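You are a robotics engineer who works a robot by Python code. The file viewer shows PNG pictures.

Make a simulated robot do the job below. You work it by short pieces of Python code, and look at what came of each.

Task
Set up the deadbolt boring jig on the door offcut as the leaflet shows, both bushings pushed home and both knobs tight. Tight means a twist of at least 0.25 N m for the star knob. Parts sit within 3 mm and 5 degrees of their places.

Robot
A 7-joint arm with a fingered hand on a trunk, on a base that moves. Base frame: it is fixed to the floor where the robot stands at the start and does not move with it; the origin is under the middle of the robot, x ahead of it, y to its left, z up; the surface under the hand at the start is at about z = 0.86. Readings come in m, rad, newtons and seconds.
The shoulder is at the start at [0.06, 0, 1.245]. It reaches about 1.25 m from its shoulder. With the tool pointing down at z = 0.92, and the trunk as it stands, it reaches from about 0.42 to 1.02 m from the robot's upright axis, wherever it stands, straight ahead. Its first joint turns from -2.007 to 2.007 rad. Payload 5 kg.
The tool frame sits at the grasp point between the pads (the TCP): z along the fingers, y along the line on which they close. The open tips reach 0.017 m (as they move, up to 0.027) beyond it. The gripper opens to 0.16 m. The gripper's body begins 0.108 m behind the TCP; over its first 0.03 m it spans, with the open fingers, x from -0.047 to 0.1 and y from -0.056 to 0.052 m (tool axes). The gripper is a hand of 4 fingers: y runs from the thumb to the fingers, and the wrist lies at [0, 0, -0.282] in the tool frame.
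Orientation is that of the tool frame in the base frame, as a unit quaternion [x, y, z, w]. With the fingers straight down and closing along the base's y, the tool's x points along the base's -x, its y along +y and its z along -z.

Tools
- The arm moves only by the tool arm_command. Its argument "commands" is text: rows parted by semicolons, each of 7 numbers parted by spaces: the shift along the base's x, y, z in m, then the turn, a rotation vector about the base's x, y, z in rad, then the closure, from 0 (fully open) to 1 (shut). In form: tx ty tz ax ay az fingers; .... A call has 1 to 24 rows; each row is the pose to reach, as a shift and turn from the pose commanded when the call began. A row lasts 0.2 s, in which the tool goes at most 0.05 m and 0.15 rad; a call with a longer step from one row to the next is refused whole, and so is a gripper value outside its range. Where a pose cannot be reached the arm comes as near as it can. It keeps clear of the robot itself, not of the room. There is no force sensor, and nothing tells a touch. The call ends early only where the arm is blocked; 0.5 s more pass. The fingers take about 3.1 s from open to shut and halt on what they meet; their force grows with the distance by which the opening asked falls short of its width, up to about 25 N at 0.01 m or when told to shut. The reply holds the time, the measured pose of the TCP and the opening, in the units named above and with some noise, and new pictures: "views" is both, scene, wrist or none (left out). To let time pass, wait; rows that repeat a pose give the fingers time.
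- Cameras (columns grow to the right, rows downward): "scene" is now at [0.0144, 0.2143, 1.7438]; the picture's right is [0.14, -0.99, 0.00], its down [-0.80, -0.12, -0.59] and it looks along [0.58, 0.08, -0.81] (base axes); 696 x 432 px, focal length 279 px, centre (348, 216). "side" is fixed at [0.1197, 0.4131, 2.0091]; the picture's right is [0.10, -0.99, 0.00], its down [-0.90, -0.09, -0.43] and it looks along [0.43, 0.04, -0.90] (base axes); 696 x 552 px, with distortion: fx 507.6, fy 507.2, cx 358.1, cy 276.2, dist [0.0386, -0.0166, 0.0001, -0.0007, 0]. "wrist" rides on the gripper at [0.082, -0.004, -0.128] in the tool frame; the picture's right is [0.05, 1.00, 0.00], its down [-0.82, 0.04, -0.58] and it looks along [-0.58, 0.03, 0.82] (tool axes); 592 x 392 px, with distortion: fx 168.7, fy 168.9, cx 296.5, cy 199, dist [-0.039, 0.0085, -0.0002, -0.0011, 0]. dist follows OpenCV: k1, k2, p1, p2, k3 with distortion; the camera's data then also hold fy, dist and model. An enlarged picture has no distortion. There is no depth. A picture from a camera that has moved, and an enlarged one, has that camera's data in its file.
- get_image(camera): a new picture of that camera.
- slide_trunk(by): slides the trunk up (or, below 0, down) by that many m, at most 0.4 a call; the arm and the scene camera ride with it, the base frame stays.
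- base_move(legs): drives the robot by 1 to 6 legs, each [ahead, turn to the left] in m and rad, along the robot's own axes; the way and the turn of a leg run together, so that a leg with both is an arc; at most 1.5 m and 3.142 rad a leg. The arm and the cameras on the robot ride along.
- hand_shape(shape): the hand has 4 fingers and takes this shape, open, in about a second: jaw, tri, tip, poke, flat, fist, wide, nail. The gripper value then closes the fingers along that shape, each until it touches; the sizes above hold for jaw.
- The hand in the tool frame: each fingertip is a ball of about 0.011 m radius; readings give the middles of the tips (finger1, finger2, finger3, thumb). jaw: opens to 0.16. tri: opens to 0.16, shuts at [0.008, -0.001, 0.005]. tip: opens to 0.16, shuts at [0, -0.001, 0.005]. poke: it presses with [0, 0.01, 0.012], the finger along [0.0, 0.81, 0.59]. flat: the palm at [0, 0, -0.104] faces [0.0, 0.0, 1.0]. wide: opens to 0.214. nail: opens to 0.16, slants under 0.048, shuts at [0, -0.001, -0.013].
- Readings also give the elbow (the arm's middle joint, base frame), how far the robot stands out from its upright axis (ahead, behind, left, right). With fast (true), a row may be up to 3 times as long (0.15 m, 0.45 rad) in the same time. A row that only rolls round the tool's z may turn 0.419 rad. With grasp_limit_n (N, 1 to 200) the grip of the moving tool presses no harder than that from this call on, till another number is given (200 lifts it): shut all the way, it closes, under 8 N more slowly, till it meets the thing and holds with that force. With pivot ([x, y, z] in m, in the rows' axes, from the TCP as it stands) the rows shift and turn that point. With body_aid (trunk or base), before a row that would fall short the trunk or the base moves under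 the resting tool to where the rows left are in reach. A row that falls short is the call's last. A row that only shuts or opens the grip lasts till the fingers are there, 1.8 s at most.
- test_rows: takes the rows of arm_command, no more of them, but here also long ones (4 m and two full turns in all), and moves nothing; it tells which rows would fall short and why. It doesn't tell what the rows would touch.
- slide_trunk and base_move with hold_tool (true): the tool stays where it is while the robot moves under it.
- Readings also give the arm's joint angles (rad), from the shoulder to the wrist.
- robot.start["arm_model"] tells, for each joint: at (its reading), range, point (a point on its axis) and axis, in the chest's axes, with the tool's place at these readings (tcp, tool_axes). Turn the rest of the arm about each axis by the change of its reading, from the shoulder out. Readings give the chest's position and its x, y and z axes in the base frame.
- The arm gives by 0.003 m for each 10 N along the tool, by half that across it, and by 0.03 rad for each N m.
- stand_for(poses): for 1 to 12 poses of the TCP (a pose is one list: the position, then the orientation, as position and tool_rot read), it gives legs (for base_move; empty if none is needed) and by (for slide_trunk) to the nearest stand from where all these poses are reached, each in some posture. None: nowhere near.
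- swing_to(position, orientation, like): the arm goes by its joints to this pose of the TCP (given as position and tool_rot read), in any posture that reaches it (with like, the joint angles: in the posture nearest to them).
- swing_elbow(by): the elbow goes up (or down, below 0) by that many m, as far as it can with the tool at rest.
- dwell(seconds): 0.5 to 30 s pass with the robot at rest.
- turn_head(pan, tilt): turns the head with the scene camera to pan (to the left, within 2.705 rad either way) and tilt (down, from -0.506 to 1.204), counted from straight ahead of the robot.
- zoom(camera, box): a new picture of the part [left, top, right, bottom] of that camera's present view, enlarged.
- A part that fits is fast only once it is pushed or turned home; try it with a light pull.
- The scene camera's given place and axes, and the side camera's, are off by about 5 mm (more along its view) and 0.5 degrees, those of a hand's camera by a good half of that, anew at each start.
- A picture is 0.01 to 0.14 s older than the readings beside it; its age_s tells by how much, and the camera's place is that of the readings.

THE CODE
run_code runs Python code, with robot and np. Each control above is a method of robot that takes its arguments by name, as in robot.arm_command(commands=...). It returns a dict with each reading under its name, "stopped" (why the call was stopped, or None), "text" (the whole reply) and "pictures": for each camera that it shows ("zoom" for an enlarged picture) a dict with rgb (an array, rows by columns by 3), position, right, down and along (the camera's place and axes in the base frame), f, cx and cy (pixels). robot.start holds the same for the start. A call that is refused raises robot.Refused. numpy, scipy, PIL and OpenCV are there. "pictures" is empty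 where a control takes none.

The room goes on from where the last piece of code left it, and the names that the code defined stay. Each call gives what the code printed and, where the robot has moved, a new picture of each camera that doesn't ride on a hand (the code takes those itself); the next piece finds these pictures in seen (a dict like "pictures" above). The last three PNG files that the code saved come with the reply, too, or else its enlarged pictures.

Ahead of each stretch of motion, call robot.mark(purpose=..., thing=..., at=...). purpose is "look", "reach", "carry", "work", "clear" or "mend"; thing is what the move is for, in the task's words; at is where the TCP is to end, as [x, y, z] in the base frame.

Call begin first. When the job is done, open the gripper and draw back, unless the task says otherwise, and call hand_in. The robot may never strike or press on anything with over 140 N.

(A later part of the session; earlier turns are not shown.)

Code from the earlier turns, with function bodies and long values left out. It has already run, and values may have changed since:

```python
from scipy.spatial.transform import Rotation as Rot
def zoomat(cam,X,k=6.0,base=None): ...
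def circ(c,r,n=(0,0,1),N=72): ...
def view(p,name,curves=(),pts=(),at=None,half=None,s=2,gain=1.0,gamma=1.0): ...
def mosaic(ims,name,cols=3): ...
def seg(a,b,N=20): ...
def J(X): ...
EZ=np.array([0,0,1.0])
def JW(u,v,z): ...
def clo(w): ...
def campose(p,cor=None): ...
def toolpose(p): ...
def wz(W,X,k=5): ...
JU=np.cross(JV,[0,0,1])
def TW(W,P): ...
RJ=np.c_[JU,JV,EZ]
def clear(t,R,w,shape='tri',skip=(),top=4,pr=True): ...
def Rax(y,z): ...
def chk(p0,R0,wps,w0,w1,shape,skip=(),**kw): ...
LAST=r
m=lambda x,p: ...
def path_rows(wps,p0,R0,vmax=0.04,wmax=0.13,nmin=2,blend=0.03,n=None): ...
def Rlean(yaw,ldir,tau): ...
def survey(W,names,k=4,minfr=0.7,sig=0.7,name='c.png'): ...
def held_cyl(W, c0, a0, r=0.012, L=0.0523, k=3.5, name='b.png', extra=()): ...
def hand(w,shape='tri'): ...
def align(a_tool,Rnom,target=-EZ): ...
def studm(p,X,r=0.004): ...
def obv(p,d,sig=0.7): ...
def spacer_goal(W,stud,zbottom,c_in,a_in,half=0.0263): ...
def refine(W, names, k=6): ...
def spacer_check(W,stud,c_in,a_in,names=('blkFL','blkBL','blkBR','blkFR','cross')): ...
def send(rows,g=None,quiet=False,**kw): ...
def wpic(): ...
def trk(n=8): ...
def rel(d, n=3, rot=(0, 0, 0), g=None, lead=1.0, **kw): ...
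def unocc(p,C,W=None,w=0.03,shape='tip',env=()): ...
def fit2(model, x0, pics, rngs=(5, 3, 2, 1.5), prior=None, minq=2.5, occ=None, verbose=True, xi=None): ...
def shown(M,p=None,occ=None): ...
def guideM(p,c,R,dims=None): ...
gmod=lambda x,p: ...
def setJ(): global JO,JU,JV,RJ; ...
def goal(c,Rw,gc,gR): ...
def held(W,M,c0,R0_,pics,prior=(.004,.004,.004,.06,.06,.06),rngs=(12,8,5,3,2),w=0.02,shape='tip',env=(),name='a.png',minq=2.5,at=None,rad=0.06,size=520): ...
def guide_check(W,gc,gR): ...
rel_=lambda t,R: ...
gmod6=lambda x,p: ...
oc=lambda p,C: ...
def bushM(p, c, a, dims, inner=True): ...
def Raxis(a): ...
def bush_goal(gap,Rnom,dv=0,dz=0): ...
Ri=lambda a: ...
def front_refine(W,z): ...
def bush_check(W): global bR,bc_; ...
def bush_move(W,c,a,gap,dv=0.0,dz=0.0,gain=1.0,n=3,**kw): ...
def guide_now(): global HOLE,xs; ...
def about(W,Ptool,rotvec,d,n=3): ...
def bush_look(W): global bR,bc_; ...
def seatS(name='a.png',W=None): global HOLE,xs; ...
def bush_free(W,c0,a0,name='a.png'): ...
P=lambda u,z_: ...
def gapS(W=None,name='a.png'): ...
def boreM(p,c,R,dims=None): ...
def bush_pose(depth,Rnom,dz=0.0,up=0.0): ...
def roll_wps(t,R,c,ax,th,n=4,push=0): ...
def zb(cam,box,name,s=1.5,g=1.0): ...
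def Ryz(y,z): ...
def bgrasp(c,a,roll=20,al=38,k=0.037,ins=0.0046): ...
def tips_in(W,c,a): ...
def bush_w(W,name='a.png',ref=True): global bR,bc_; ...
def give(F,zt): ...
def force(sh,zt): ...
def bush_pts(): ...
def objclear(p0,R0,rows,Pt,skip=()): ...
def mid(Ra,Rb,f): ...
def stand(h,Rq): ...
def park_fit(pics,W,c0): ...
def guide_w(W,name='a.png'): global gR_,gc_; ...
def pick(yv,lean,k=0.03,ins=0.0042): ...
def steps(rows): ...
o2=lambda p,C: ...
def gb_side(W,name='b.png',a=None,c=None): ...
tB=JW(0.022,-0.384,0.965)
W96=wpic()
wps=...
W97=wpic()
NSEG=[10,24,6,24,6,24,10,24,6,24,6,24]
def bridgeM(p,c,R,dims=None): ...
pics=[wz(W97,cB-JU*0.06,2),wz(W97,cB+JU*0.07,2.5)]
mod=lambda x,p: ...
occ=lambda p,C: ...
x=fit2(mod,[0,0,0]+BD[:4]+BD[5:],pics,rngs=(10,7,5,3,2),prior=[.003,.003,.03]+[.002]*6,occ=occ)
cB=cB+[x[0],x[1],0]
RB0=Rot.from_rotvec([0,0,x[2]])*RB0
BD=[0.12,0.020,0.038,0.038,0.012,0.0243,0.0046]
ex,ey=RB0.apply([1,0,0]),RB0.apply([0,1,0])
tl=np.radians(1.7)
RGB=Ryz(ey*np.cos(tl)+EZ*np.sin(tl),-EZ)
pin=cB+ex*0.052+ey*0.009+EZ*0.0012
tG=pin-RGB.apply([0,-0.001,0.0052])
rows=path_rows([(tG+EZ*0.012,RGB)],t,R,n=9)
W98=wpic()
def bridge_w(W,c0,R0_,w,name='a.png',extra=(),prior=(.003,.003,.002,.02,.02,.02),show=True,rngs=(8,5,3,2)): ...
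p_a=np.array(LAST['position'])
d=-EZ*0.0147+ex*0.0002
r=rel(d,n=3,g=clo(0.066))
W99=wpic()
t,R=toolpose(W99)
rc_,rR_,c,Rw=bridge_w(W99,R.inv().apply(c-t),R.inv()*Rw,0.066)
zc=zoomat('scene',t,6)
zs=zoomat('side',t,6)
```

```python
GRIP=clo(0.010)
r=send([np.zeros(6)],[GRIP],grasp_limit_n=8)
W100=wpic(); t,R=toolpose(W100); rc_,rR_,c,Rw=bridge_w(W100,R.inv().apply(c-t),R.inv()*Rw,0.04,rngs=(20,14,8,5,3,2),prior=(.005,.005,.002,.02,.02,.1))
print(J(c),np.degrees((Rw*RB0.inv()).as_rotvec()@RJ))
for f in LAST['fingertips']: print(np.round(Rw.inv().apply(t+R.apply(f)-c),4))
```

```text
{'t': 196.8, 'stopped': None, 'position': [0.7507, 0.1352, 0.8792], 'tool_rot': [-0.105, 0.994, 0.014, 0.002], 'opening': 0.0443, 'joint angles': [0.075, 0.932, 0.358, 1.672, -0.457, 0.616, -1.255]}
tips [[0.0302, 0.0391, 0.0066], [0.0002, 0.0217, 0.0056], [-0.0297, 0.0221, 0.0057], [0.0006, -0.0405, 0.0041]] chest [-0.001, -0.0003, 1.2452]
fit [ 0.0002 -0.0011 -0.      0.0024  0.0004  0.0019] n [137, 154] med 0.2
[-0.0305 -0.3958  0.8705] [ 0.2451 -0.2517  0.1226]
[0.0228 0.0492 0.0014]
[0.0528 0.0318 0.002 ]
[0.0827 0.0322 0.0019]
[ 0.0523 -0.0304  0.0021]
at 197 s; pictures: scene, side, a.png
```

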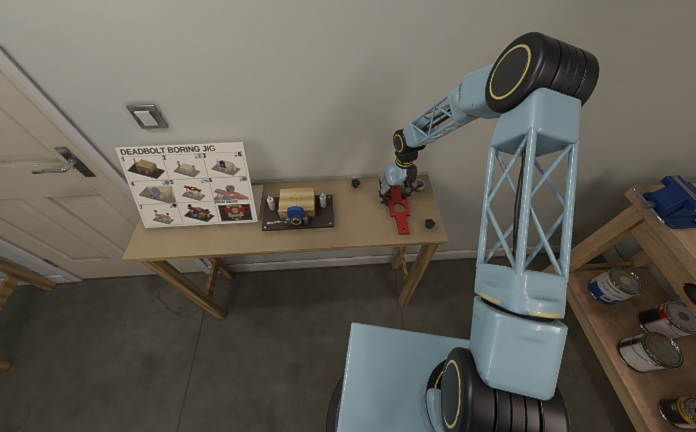

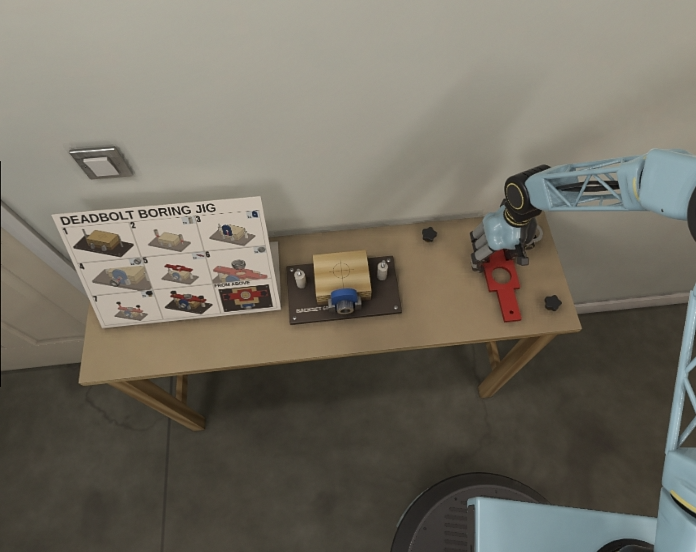

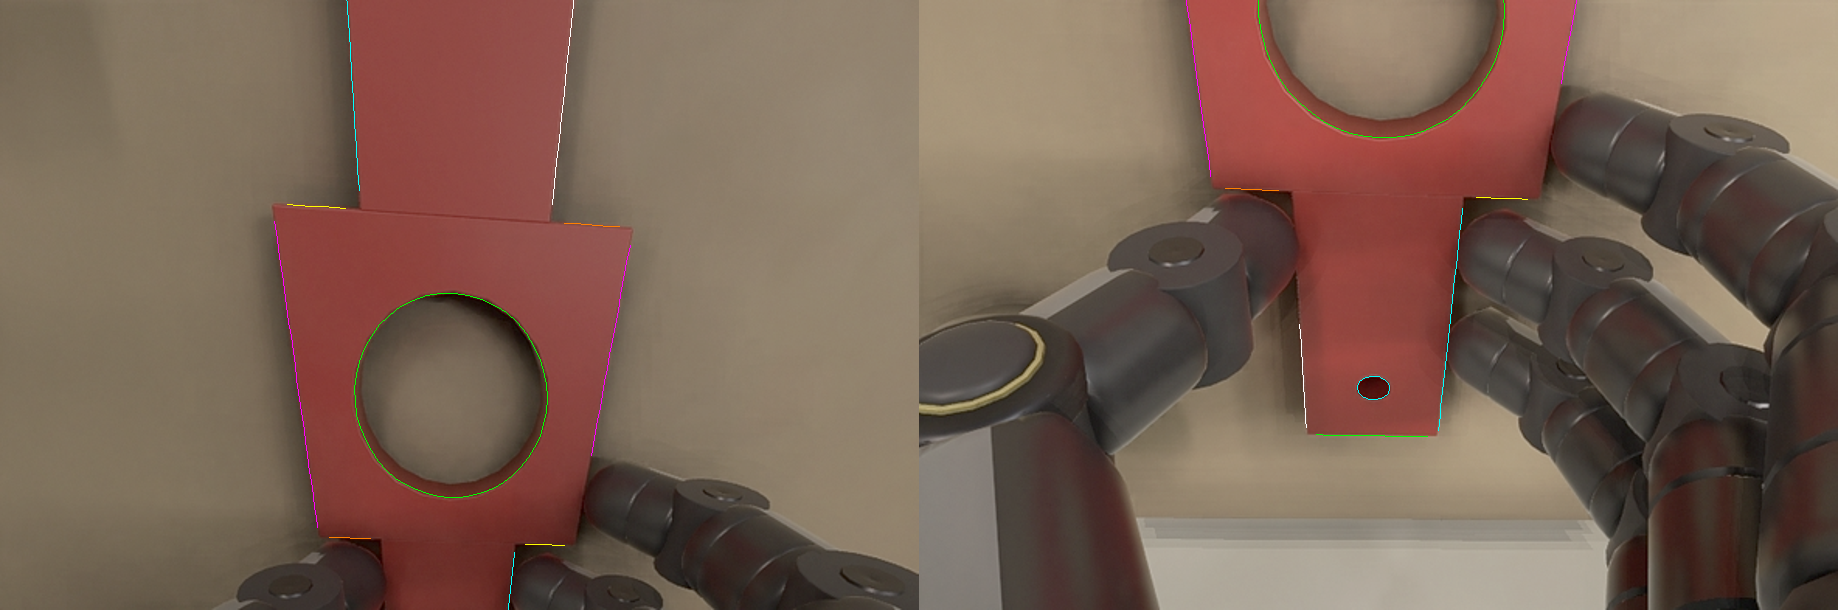

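```python
GRIP=1.0
r=send([np.zeros(6),np.zeros(6),np.zeros(6)],[GRIP]*3,grasp_limit_n=200)
W101=wpic(); t,R=toolpose(W101); rc_,rR_,c,Rw=bridge_w(W101,rc_,rR_,0.04,rngs=(20,14,8,5,3,2),prior=(.005,.005,.002,.02,.02,.1))
print(J(c),np.degrees((Rw*RB0.inv()).as_rotvec()@RJ))
for f in LAST['fingertips']: print(np.round(Rw.inv().apply(t+R.apply(f)-c),4))
```

```text
{'t': 197.5, 'stopped': None, 'position': [0.7523, 0.1343, 0.8789], 'tool_rot': [-0.105, 0.994, 0.014, 0.001], 'opening': 0.0417, 'joint angles': [0.077, 0.932, 0.36, 1.672, -0.457, 0.616, -1.257]}
tips [[0.0302, 0.0391, 0.0066], [-0.0001, 0.0226, 0.0048], [-0.0297, 0.0221, 0.0057], [-0.0004, -0.0351, 0.0041]] chest [-0.001, -0.0004, 1.2452]
fit [-0.0003  0.002   0.0001 -0.0005 -0.0013  0.0139] n [134, 147] med 0.2
[-0.0293 -0.3935  0.8719] [ 0.3523 -0.4284  0.8465]
[0.0233 0.0469 0.0013]
[0.0534 0.0299 0.0026]
[0.083  0.029  0.0017]
[ 0.0528 -0.0278  0.002 ]
at 198 s; pictures: scene, side, a.png
```

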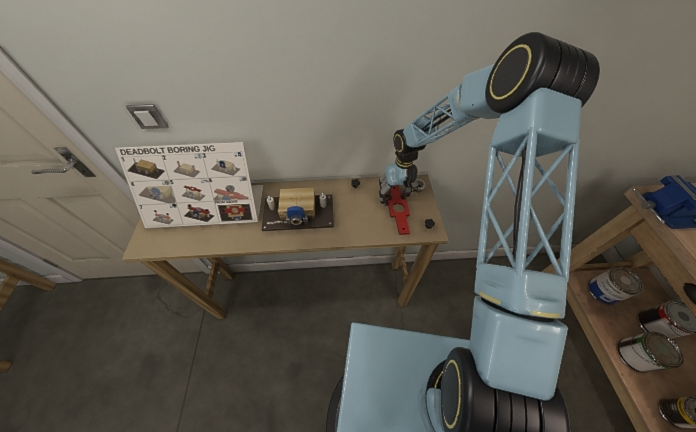

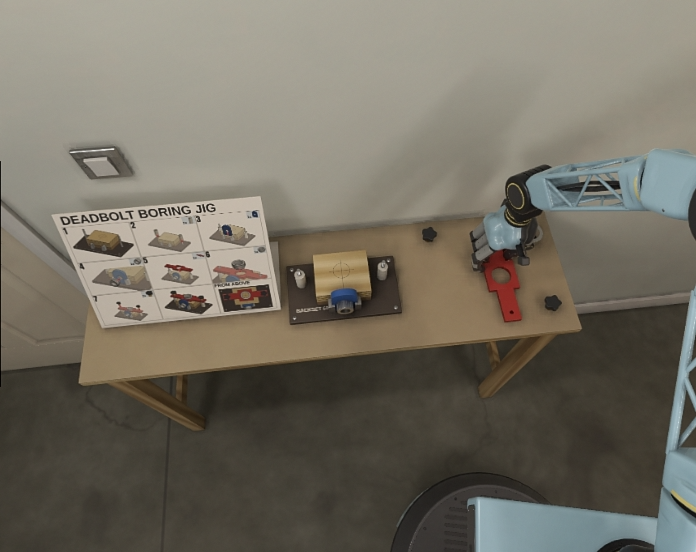

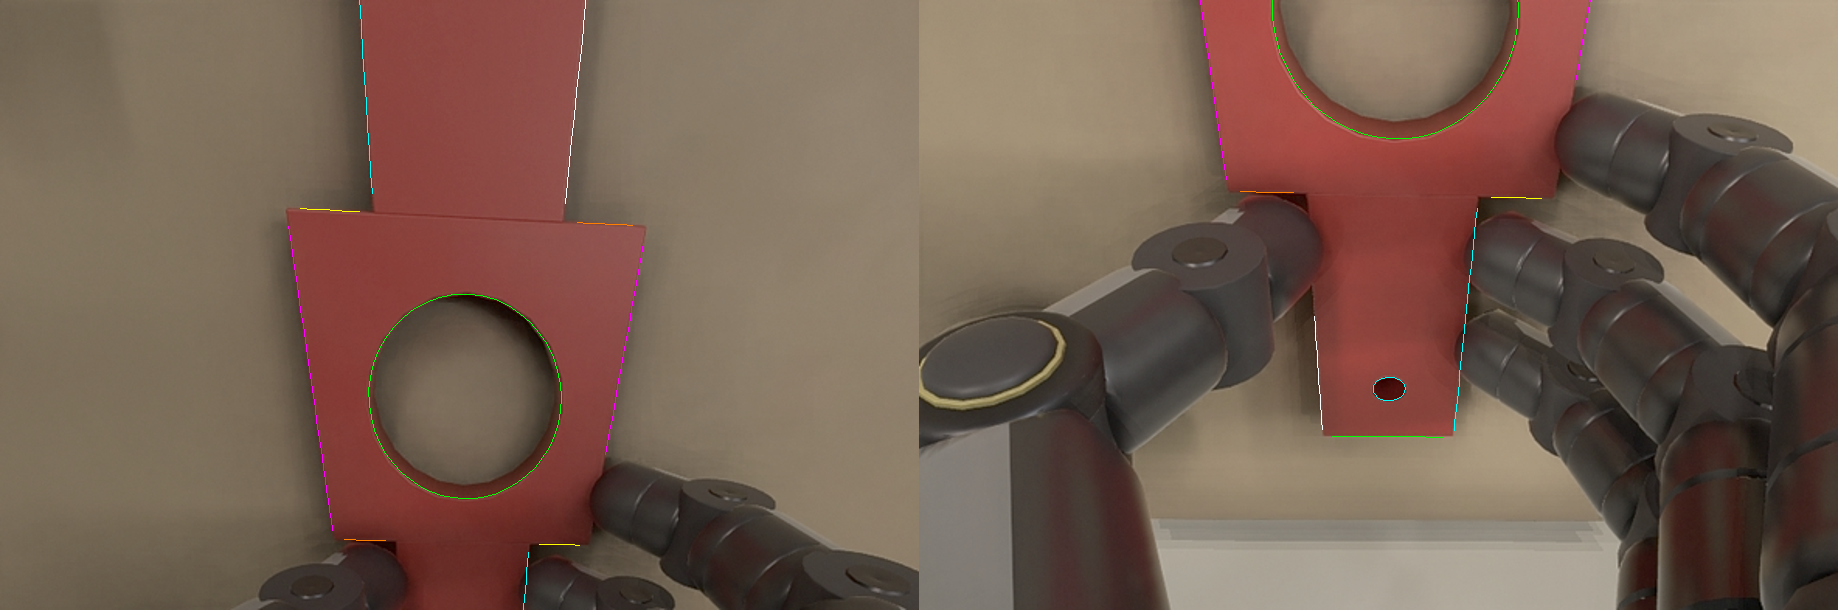

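```python
robot.mark(purpose='carry',thing='bridge',at=[float(x) for x in JW(0.007,-0.053,0.944)])
rc0,rR0=rc_.copy(),rR_
r=rel(EZ*0.014,n=4)
W102=wpic(); t,R=toolpose(W102); cc=t+R.apply(rc_)
rc_,rR_,c,Rw=bridge_w(W102,rc_,rR_,0.04,rngs=(16,12,8,5,3,2),prior=(.005,.005,.005,.05,.05,.05),extra=[zoomat('side',cc-JU*0.05,6),zoomat('scene',cc-JU*0.02,6)])
print(J(c),np.degrees((Rw*RB0.inv()).as_rotvec()@RJ),'shift in hand',(rc_-rc0)*1000)
for f in LAST['fingertips']: print(np.round(Rw.inv().apply(t+R.apply(f)-c),4))
```

```text
{'t': 198.8, 'stopped': None, 'position': [0.7499, 0.1371, 0.8906], 'tool_rot': [-0.106, 0.994, 0.016, -0.002], 'opening': 0.0185, 'joint angles': [0.084, 0.915, 0.372, 1.676, -0.447, 0.635, -1.264]}
tips [[0.0298, 0.0197, 0.0033], [0.0004, 0.0099, 0.0027], [-0.0295, 0.0071, 0.0035], [-0.0002, -0.0085, -0.0033]] chest [-0.0008, -0.0002, 1.2452]
fit [ 0.0003  0.0029 -0.0139 -0.0043 -0.0123  0.0147] n [91, 89, 221, 263] med 0.31
[-0.0302 -0.3897  0.8701] [ 0.1312 -0.6806  1.8342] shift in hand [-0.896   2.3027 13.9968]
[0.0231 0.0243 0.018 ]
[0.0522 0.0137 0.0179]
[0.082  0.01   0.0167]
[ 0.0523 -0.0049  0.0234]
at 199 s; pictures: scene, side, a.png
```

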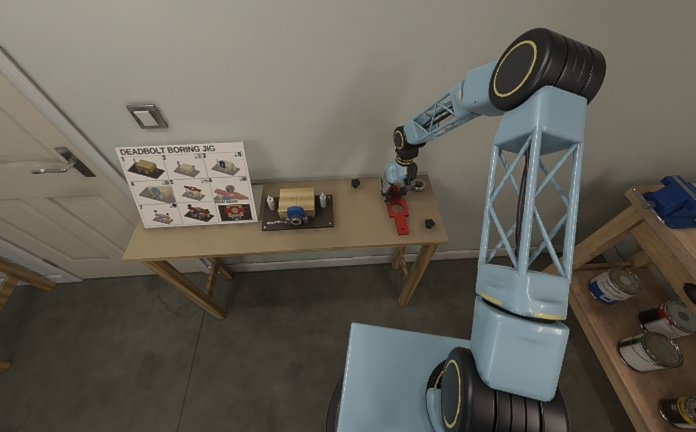

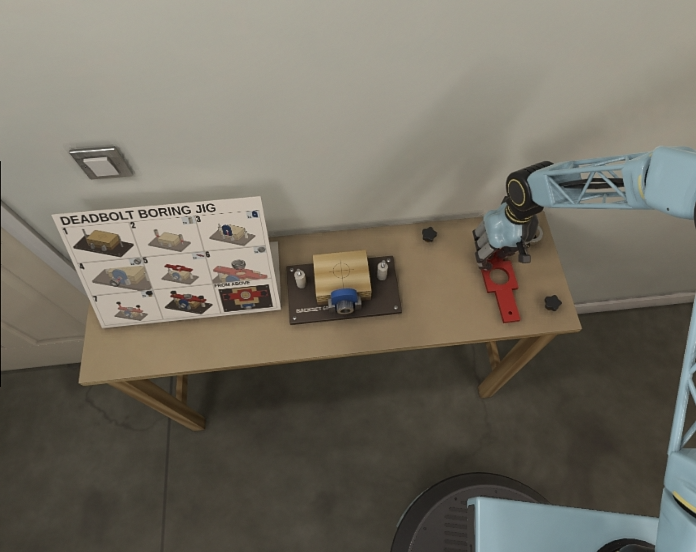

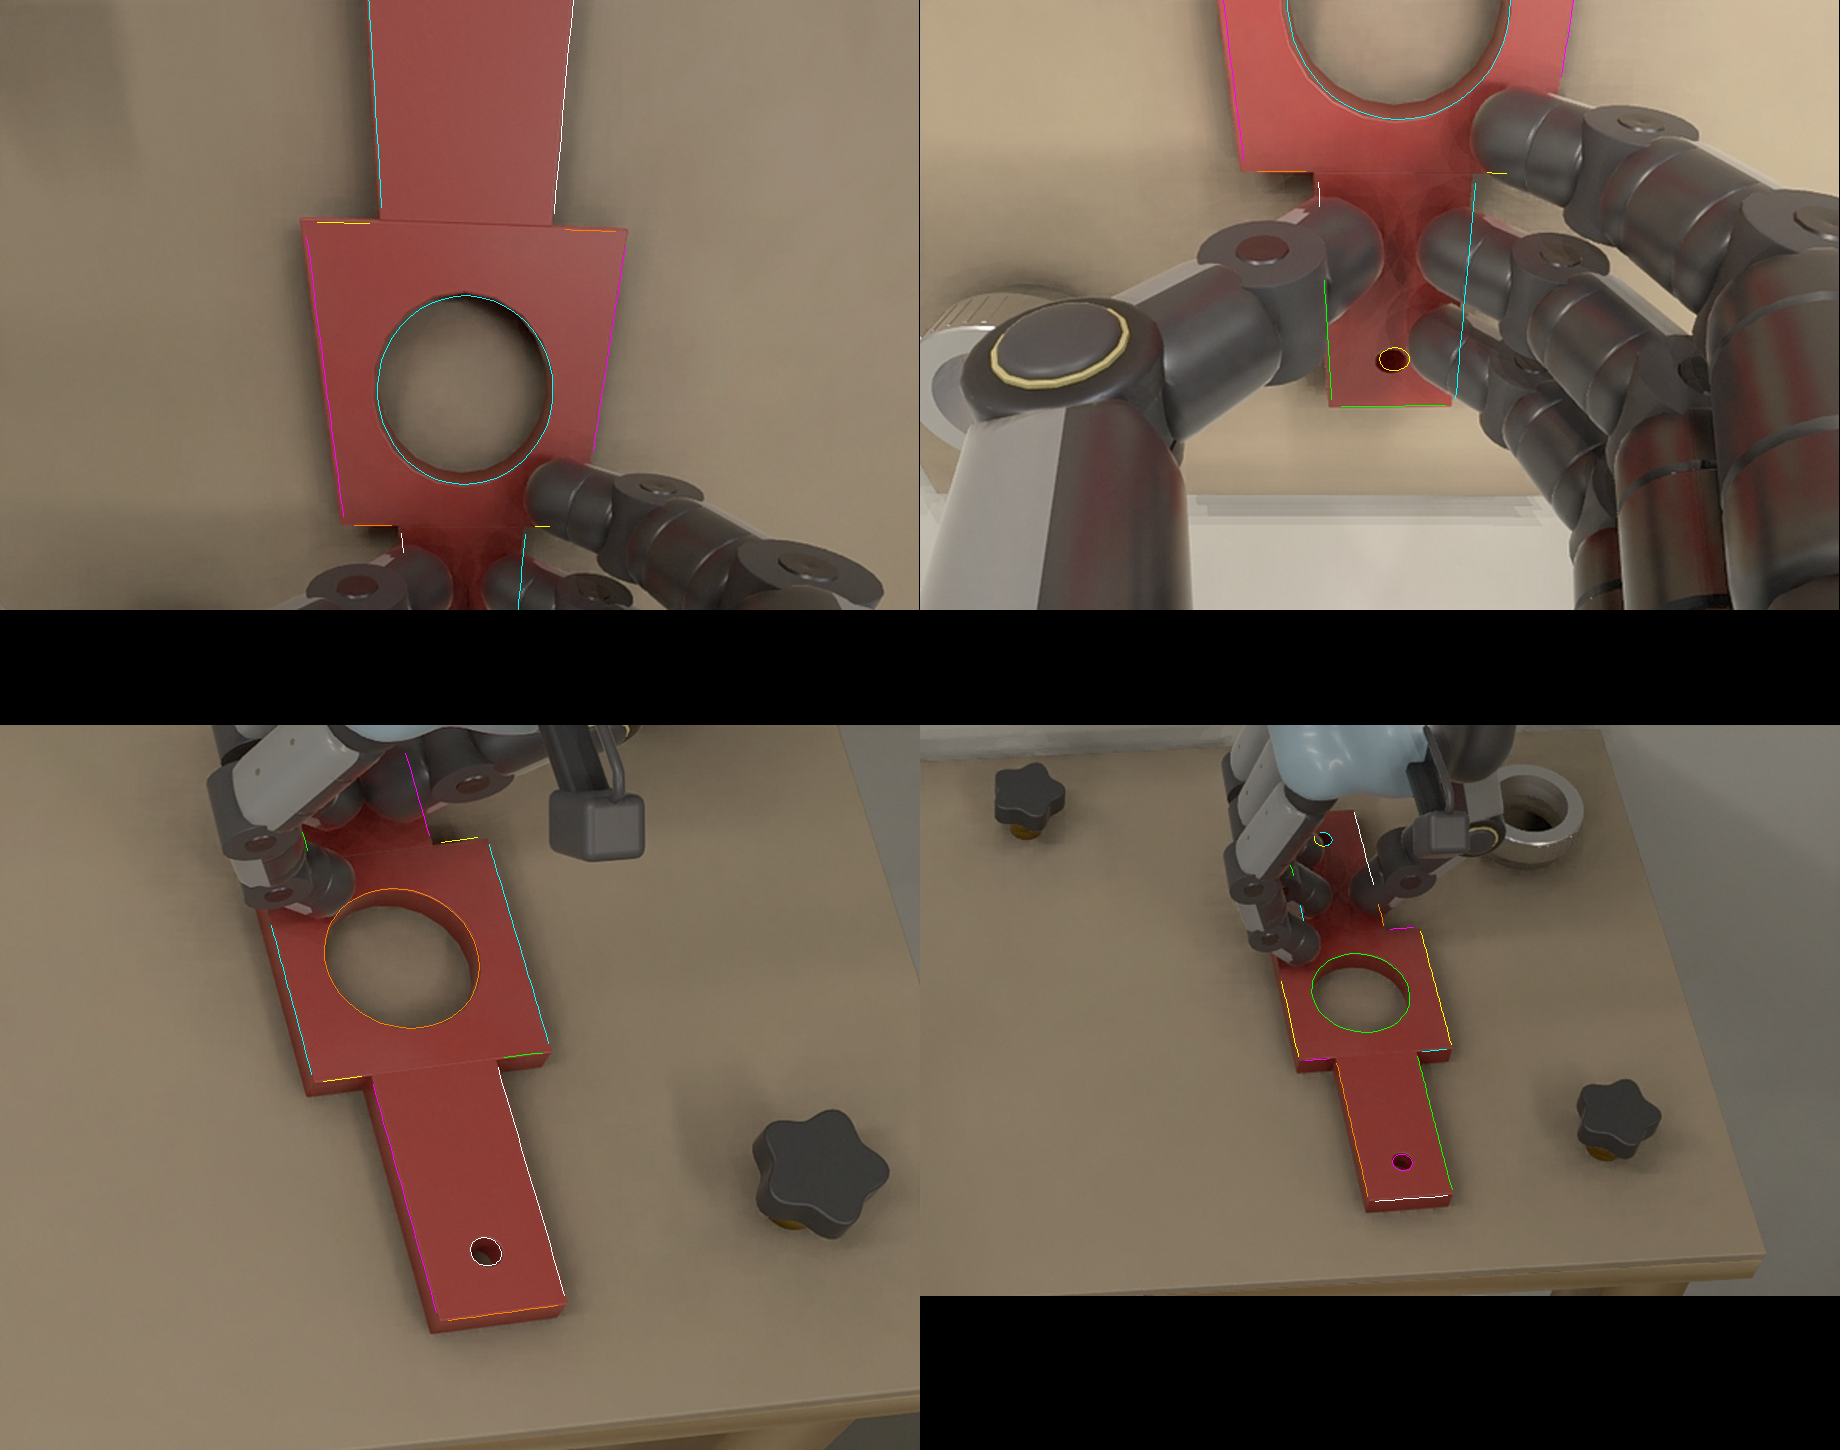

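```python
pics=[zoomat('side',c-JU*0.05,6),zoomat('scene',c-JU*0.02,6)]
occ=lambda p,C:unocc(p,C,W102,0.02,'jaw')
c0=np.r_[c[:2],0.8722]; yaw0=(Rw*RB0.inv()).as_rotvec()[2]
mod=lambda x,p:bridgeM(p,c0+[x[0],x[1],0],Rot.from_rotvec([0,0,yaw0+x[2]])*RB0)
x=fit2(mod,[0,0,0],pics,rngs=(8,5,3,2),prior=[.003,.003,.03],occ=occ)
cB=c0+[x[0],x[1],0]; RB1=Rot.from_rotvec([0,0,yaw0+x[2]])*RB0; print(J(cB),np.degrees(yaw0+x[2]))
ex,ey=RB1.apply([1,0,0]),RB1.apply([0,1,0])
tl=np.radians(1.3); RGB=Ryz(ey*np.cos(tl)+EZ*np.sin(tl),-EZ)
pin=cB-ex*0.054+ey*0.009+EZ*0.0012; tG=pin-RGB.apply([0,-0.001,0.0052]); print(J(tG))
t,R=toolpose(W102)
wps=[(t+EZ*0.012,R),(tG+EZ*0.026+ex*0.01,RGB),(tG+EZ*0.012,RGB)]
rows=path_rows(wps,t,R,vmax=0.02,blend=0.006); print(len(rows))
robot.mark(purpose='mend',thing='bridge',at=[float(x) for x in tG])
r=send(rows,[clo(0.07)]*len(rows))
W103=wpic(); t,R=toolpose(W103)
def bridge_w(W,c0,R0_,w,name='a.png',extra=(),prior=(.003,.003,.002,.02,.02,.02),show=True,rngs=(8,5,3,2),at=(-0.085,0.03)):
    t,R=toolpose(W); c=t+R.apply(c0); Rw=R*R0_
    pics=[wz(W,c+Rw.apply([at[0],0,0]),2.2),wz(W,c+Rw.apply([at[1],0,0]),2.5)]+list(extra)
    c0,R0_,c,Rw=held(W,bridgeM,c0,R0_,pics,prior=prior,rngs=rngs,w=w,shape='jaw',name=None)
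    occ=lambda p,C:unocc(p,C,W,w,'jaw')
    if show: mosaic([view(p,None,shown(bridgeM(p,c,Rw),p,occ),s=920/p['rgb'].shape[1],gamma=0.7) for p in pics],name,2)
    return c0,R0_,c,Rw
rc_,rR_,c,Rw=bridge_w(W103,R.inv().apply(cB-t),R.inv()*RB1,0.07,rngs=(12,8,5,3,2))
print(J(c),np.degrees((Rw*RB0.inv()).as_rotvec()@RJ))
for f in LAST['fingertips']: print(np.round(Rw.inv().apply(t+R.apply(f)-c),4))
```

```text
fit [-0.0014  0.0005 -0.0036] n [215, 229] med 0.18
[-0.0314 -0.3889  0.8722] 1.6299011777392172
[-0.0857 -0.3804  0.8786]
9
{'t': 201.8, 'stopped': None, 'position': [0.6446, 0.1165, 0.8904], 'tool_rot': [-0.118, 0.993, 0.011, -0.002], 'opening': 0.0694, 'joint angles': [0.079, 0.789, 0.33, 1.976, -0.49, 0.456, -1.203]}
tips [[0.03, 0.0447, 0.0056], [0.0005, 0.0457, 0.0064], [-0.0302, 0.0455, 0.0063], [-0.0003, -0.0475, 0.0037]] chest [-0.0008, -0.0001, 1.2452]
fit [ 0.002   0.0004 -0.0006 -0.0007 -0.0027  0.0006] n [193, 242] med 0.16
[-0.0294 -0.389   0.8716] [-0.0758 -0.1396  1.6623]
[-0.0839  0.0555  0.0142]
[-0.0544  0.0565  0.0132]
[-0.0237  0.0563  0.0132]
[-0.0536 -0.0367  0.0137]
at 202 s; pictures: scene, side, a.png
```

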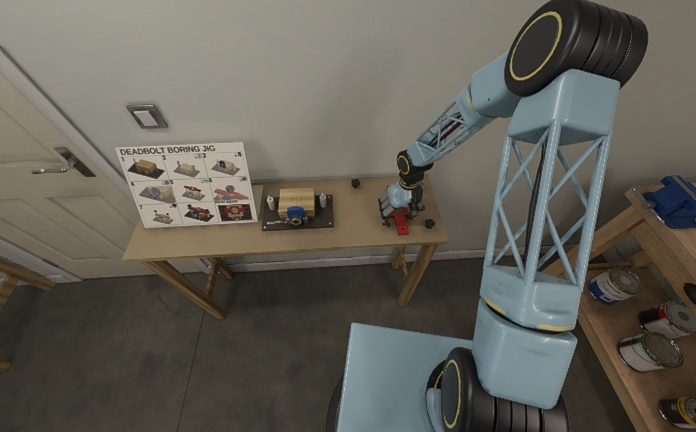

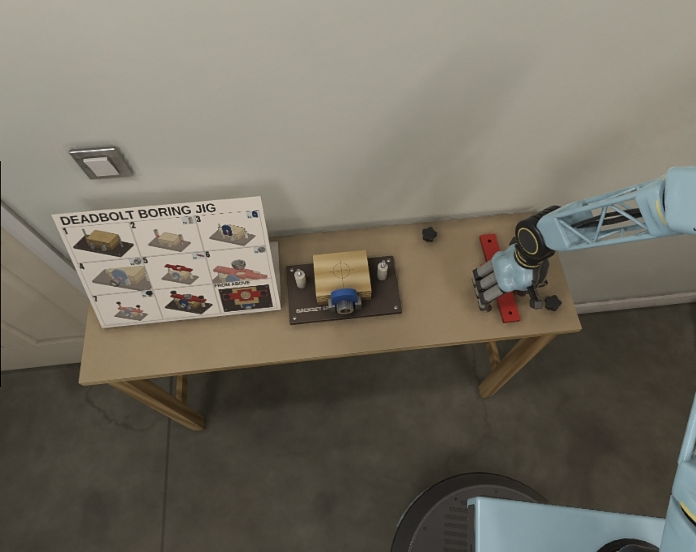

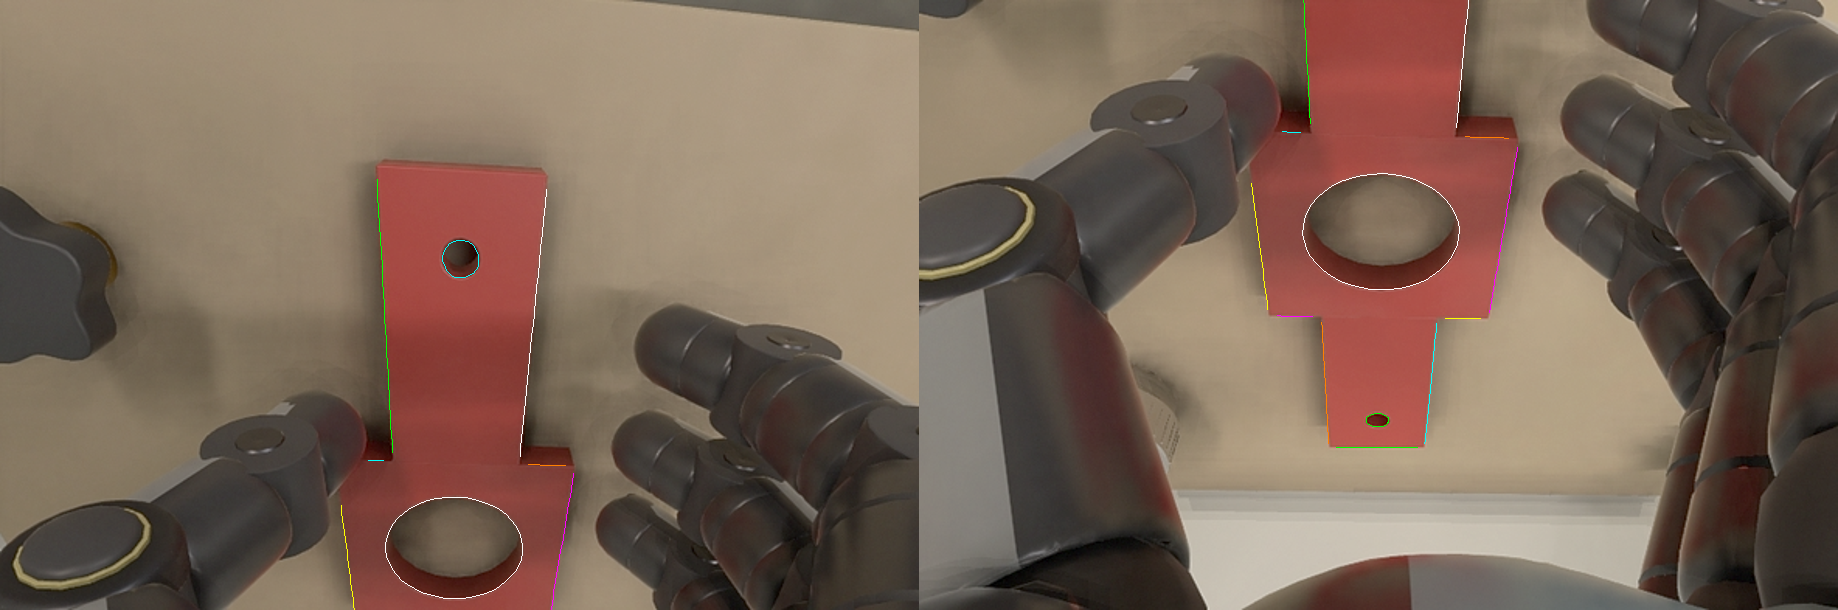

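```python
z=wz(W103,JW(-0.175,-0.39,0.86),2.2)
x=fit2(lambda x,p:[(seg(JW(x[0],-0.44,0.86),JW(x[0],-0.33,0.86),40),np.ones(40,bool))],[-0.186],[z],rngs=(10,6,3)); UE=x[0]+(-0.0314-J(c)[0])*0.5; print('edge',x,UE)
view(z,'b.png',[seg(JW(x[0],-0.44,0.86),JW(x[0],-0.33,0.86),40)],s=1.5,gamma=0.7)
d=-EZ*0.0118-ey*0.0006; GRIP=clo(0.010)
rows=[np.r_[d*0.3,0,0,0],np.r_[d*0.8,0,0,0],np.r_[d,0,0,0],np.r_[d,0,0,0]]
r=send(rows,[clo(0.066)]*3+[GRIP],grasp_limit_n=7)
W104=wpic(); t,R=toolpose(W104); rc_,rR_,c,Rw=bridge_w(W104,R.inv().apply(c-t),R.inv()*Rw,0.04,rngs=(12,8,5,3,2))
print(J(c),np.degrees((Rw*RB0.inv()).as_rotvec()@RJ))
for f in LAST['fingertips']: print(np.round(Rw.inv().apply(t+R.apply(f)-c),4))
```

```text
fit [-0.1837] n [40] med 0.1
edge [-0.1837] -0.18465085338572582
{'t': 203.7, 'stopped': None, 'position': [0.6432, 0.117, 0.8792], 'tool_rot': [-0.118, 0.993, 0.011, -0.002], 'opening': 0.0434, 'joint angles': [0.068, 0.806, 0.318, 1.974, -0.499, 0.438, -1.194]}
tips [[0.0303, 0.0217, 0.0076], [-0.0003, 0.0217, 0.0062], [-0.031, 0.0378, 0.0056], [-0.0005, -0.04, 0.0046]] chest [-0.0009, -0.0002, 1.2452]
fit [-0.0011  0.0001  0.0006  0.0017  0.0009 -0.0088] n [169, 217] med 0.18
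[-0.0305 -0.3886  0.8722] [ 0.0329 -0.1092  1.1599]
[-0.0855  0.0314  0.0005]
[-0.0549  0.0316  0.0018]
[-0.0243  0.048   0.0026]
[-0.0541 -0.0301  0.0019]
at 204 s; pictures: scene, side, b.png, a.png
```

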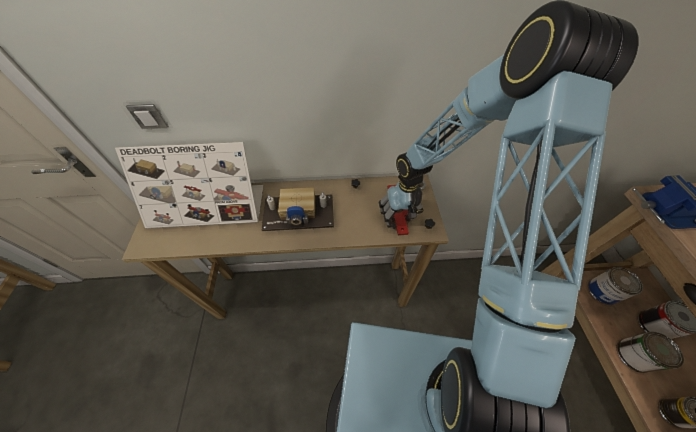

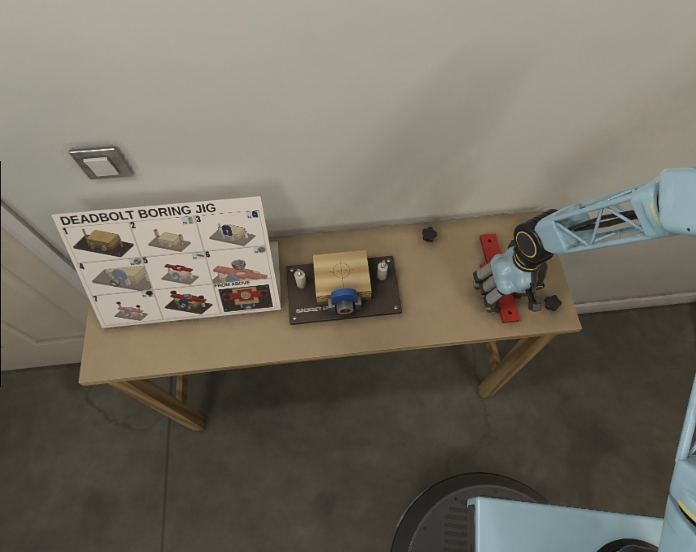

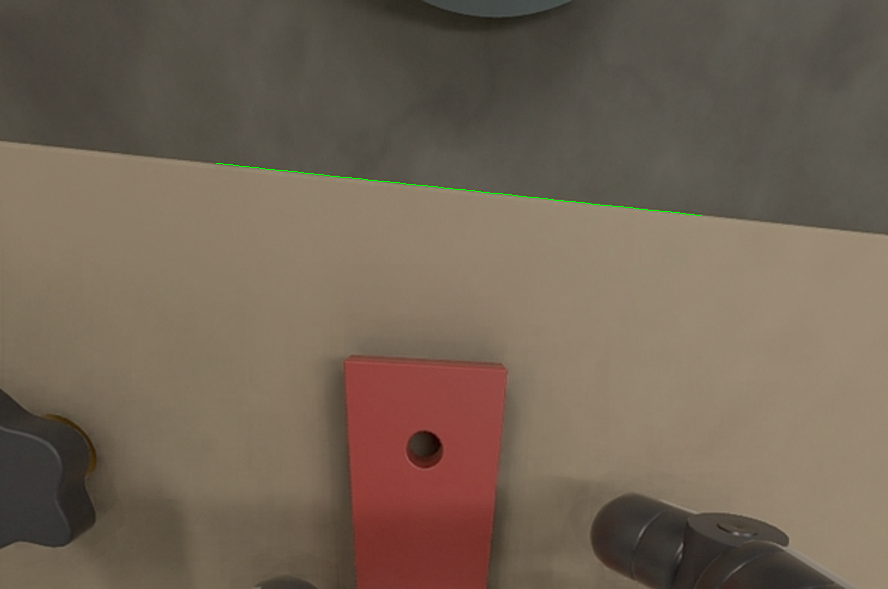

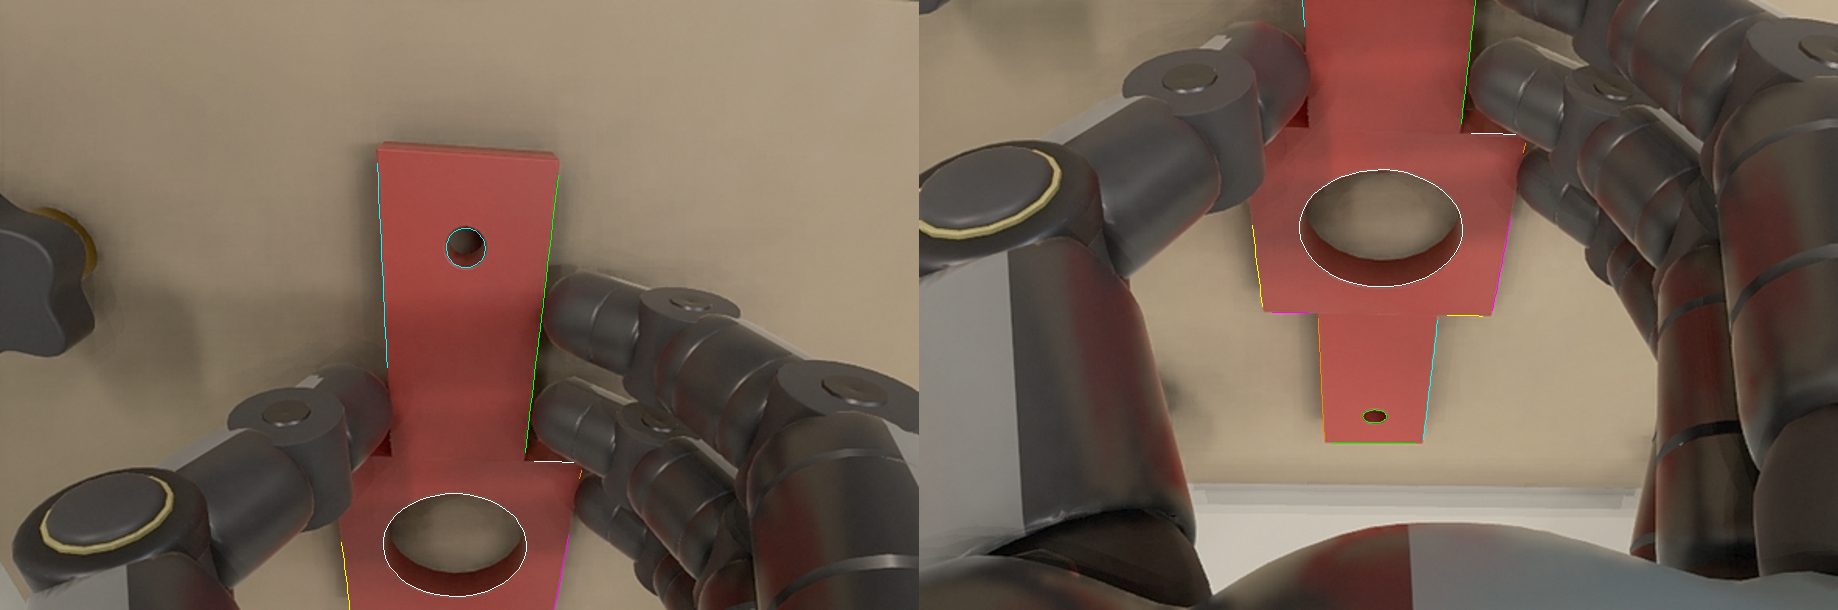

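```python
t,R=toolpose(W104); d=-JU*0.137
robot.mark(purpose='carry',thing='bridge',at=[float(x) for x in t+d])
rows=path_rows([(t+d,R)],t,R,n=8)
r=send(rows,[GRIP]*8)
W105=wpic(); t,R=toolpose(W105); cc=t+R.apply(rc_)
rc_,rR_,c,Rw=bridge_w(W105,rc_,rR_,0.04,rngs=(16,12,8,5,3,2),prior=(.006,.004,.002,.02,.02,.04))
z=wz(W105,JW(-0.185,-0.39,0.86),1.8)
vv=np.r_[np.linspace(-0.52,-0.47,20),np.linspace(-0.3,-0.26,20)]
print(J(c),np.degrees((Rw*RB0.inv()).as_rotvec()@RJ))
for f in LAST['fingertips']: print(np.round(Rw.inv().apply(t+R.apply(f)-c),4),np.round(J(t+R.apply(f)),4))
zc=zoomat('scene',c,6); zs=zoomat('side',c,6); mosaic([view(p,None,[seg(JW(UE,-0.5,0.86),JW(UE,-0.3,0.86),5)],at=c,half=200,s=2.2,gamma=0.7) for p in (zs,zc)],'b.png',2)
```

```text
{'t': 205.7, 'stopped': None, 'position': [0.51, 0.0846, 0.8812], 'tool_rot': [-0.119, 0.993, 0.013, 0.0], 'opening': 0.0403, 'joint angles': [0.003, 0.677, 0.197, 2.318, -0.565, 0.185, -1.1]}
tips [[0.0303, 0.0206, 0.005], [-0.0004, 0.0221, 0.0052], [-0.0297, 0.0369, 0.0061], [0.0, -0.0343, 0.0042]] chest [-0.0009, -0.0002, 1.2452]
fit [ 0.0065 -0.0003 -0.0003  0.0139 -0.0634 -0.0675] n [149, 218] med 0.16
[-0.1632 -0.3931  0.8734] [ 0.0505 -4.0346 -2.8471]
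[-0.0933  0.0258  0.0095] [-0.2554 -0.3624  0.8764]
[-0.0628  0.0296  0.0072] [-0.2247 -0.3602  0.8762]
[-0.0349  0.0466  0.0046] [-0.1958 -0.3447  0.8757]
[-0.0589 -0.0267  0.0067] [-0.2237 -0.4166  0.8758]
at 206 s; pictures: scene, side, a.png, b.png
```

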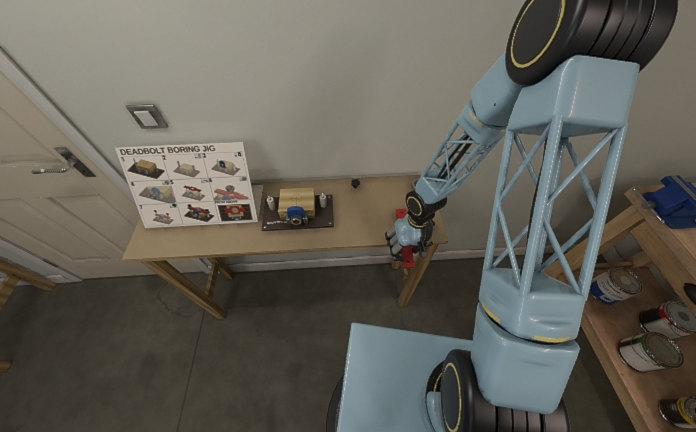

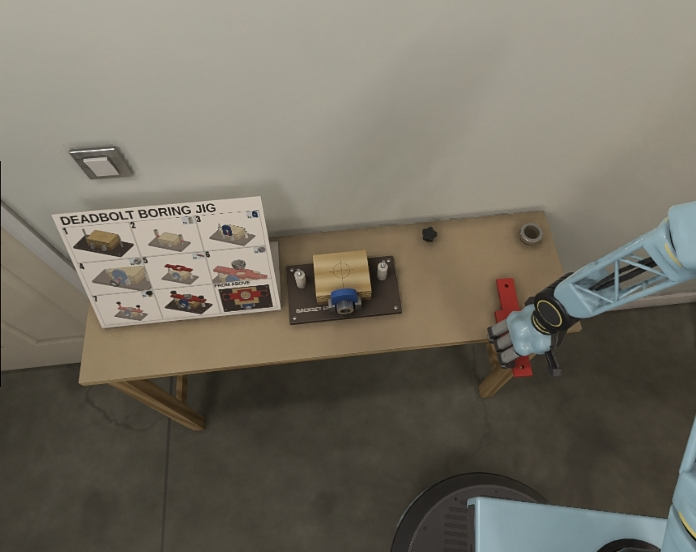

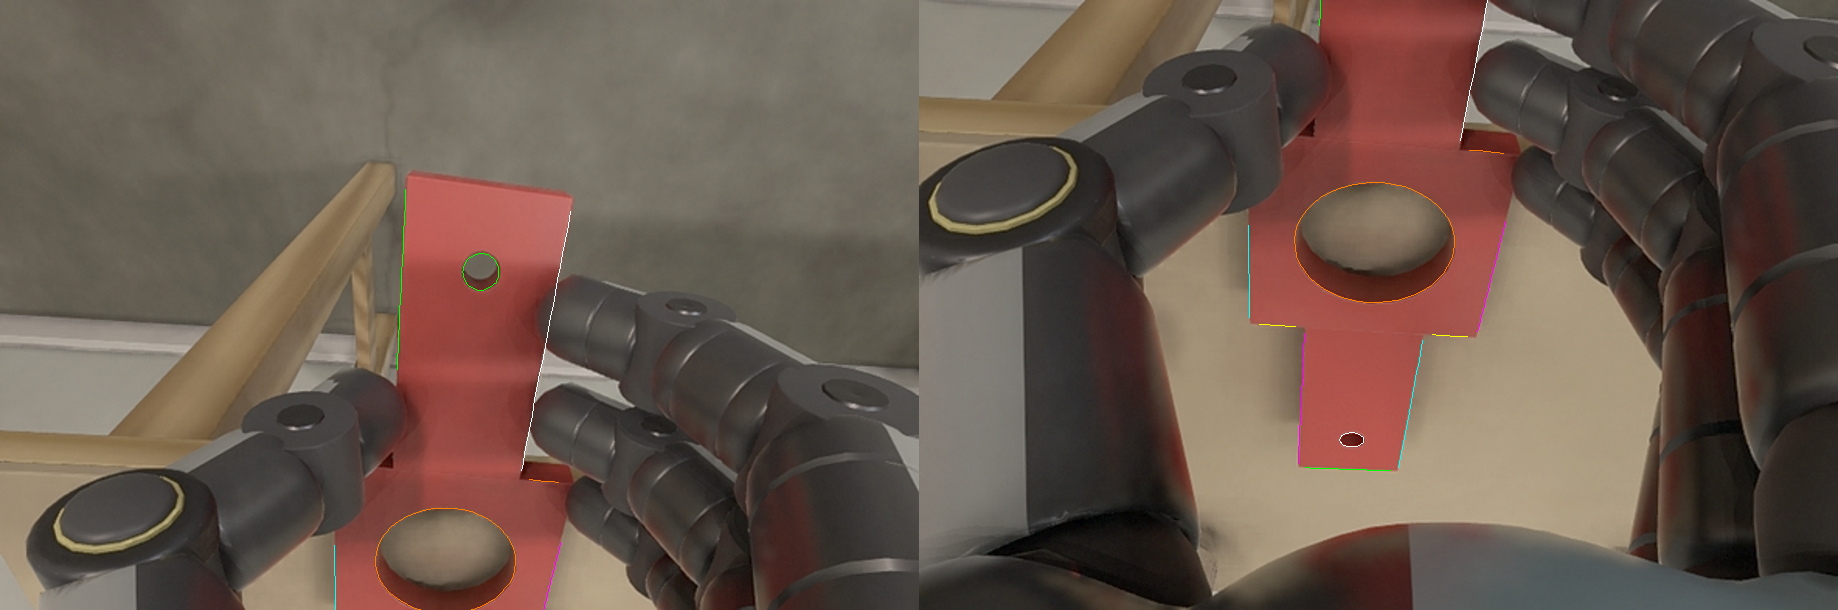

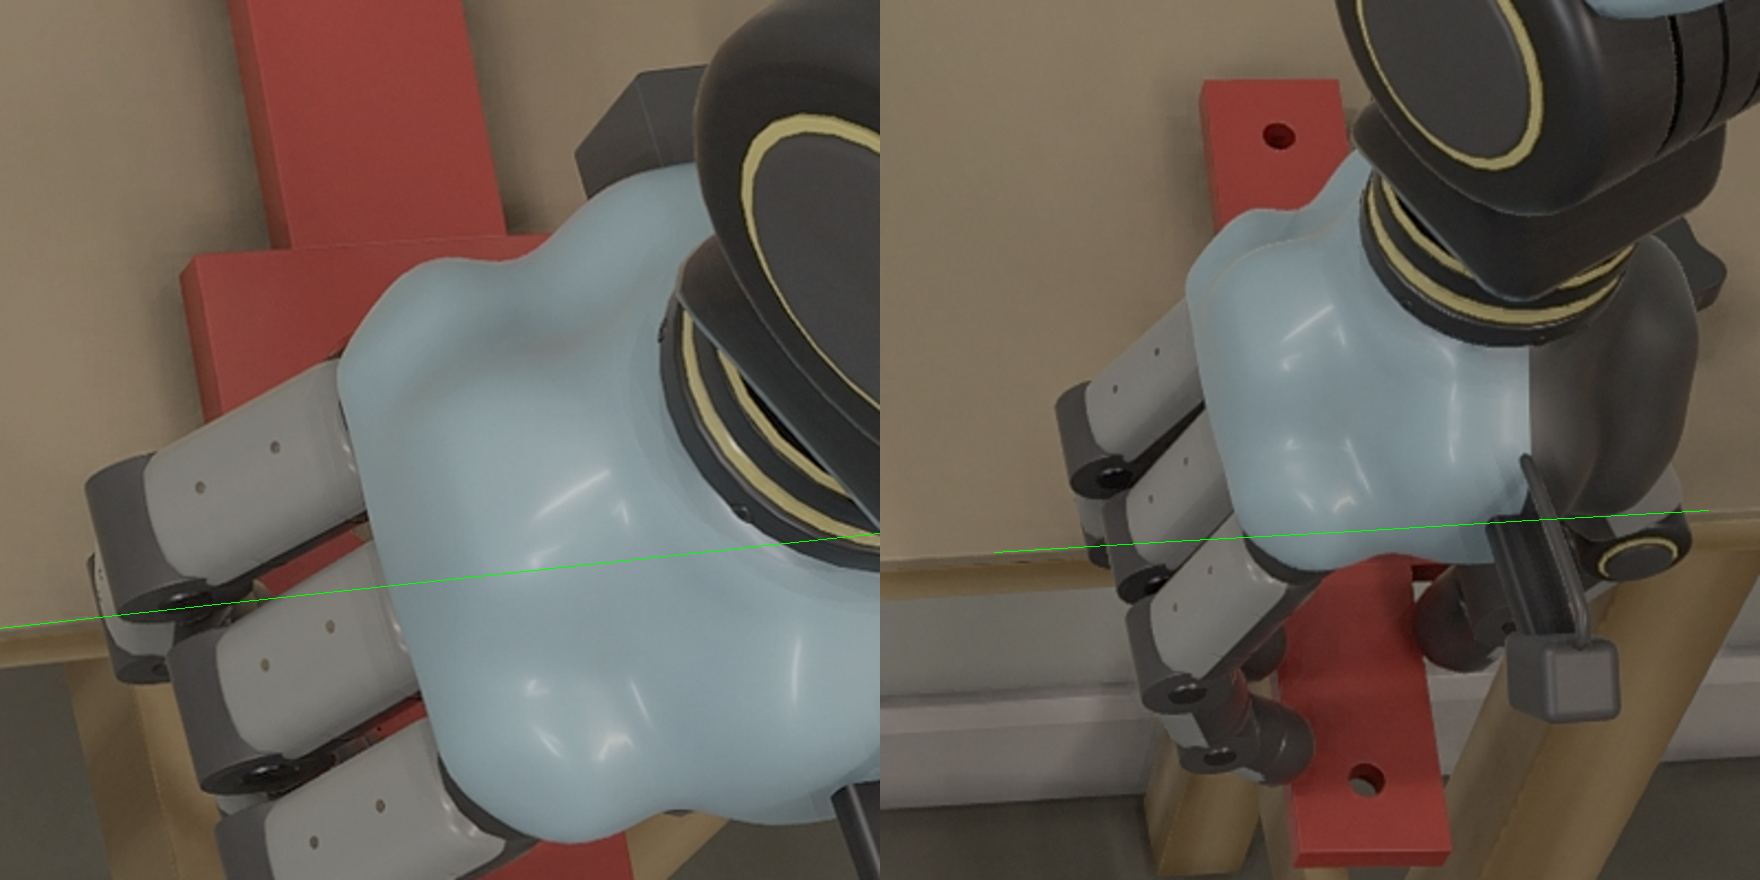

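```python
import inspect
from PIL import Image
ps=robot.get_image(camera='side')['pictures']['side']
pc=robot.get_image(camera='scene')['pictures']['scene']
pw=robot.get_image(camera='wrist')['pictures']['wrist']
Image.fromarray(ps['rgb']).resize((1392,1104),Image.LANCZOS).save('a.png')
Image.fromarray(pc['rgb']).resize((1392,864),Image.LANCZOS).save('b.png')
Image.fromarray(pw['rgb']).resize((1480,980),Image.LANCZOS).save('c.png')
```

```text
at 206 s; pictures: a.png, b.png, c.png
```

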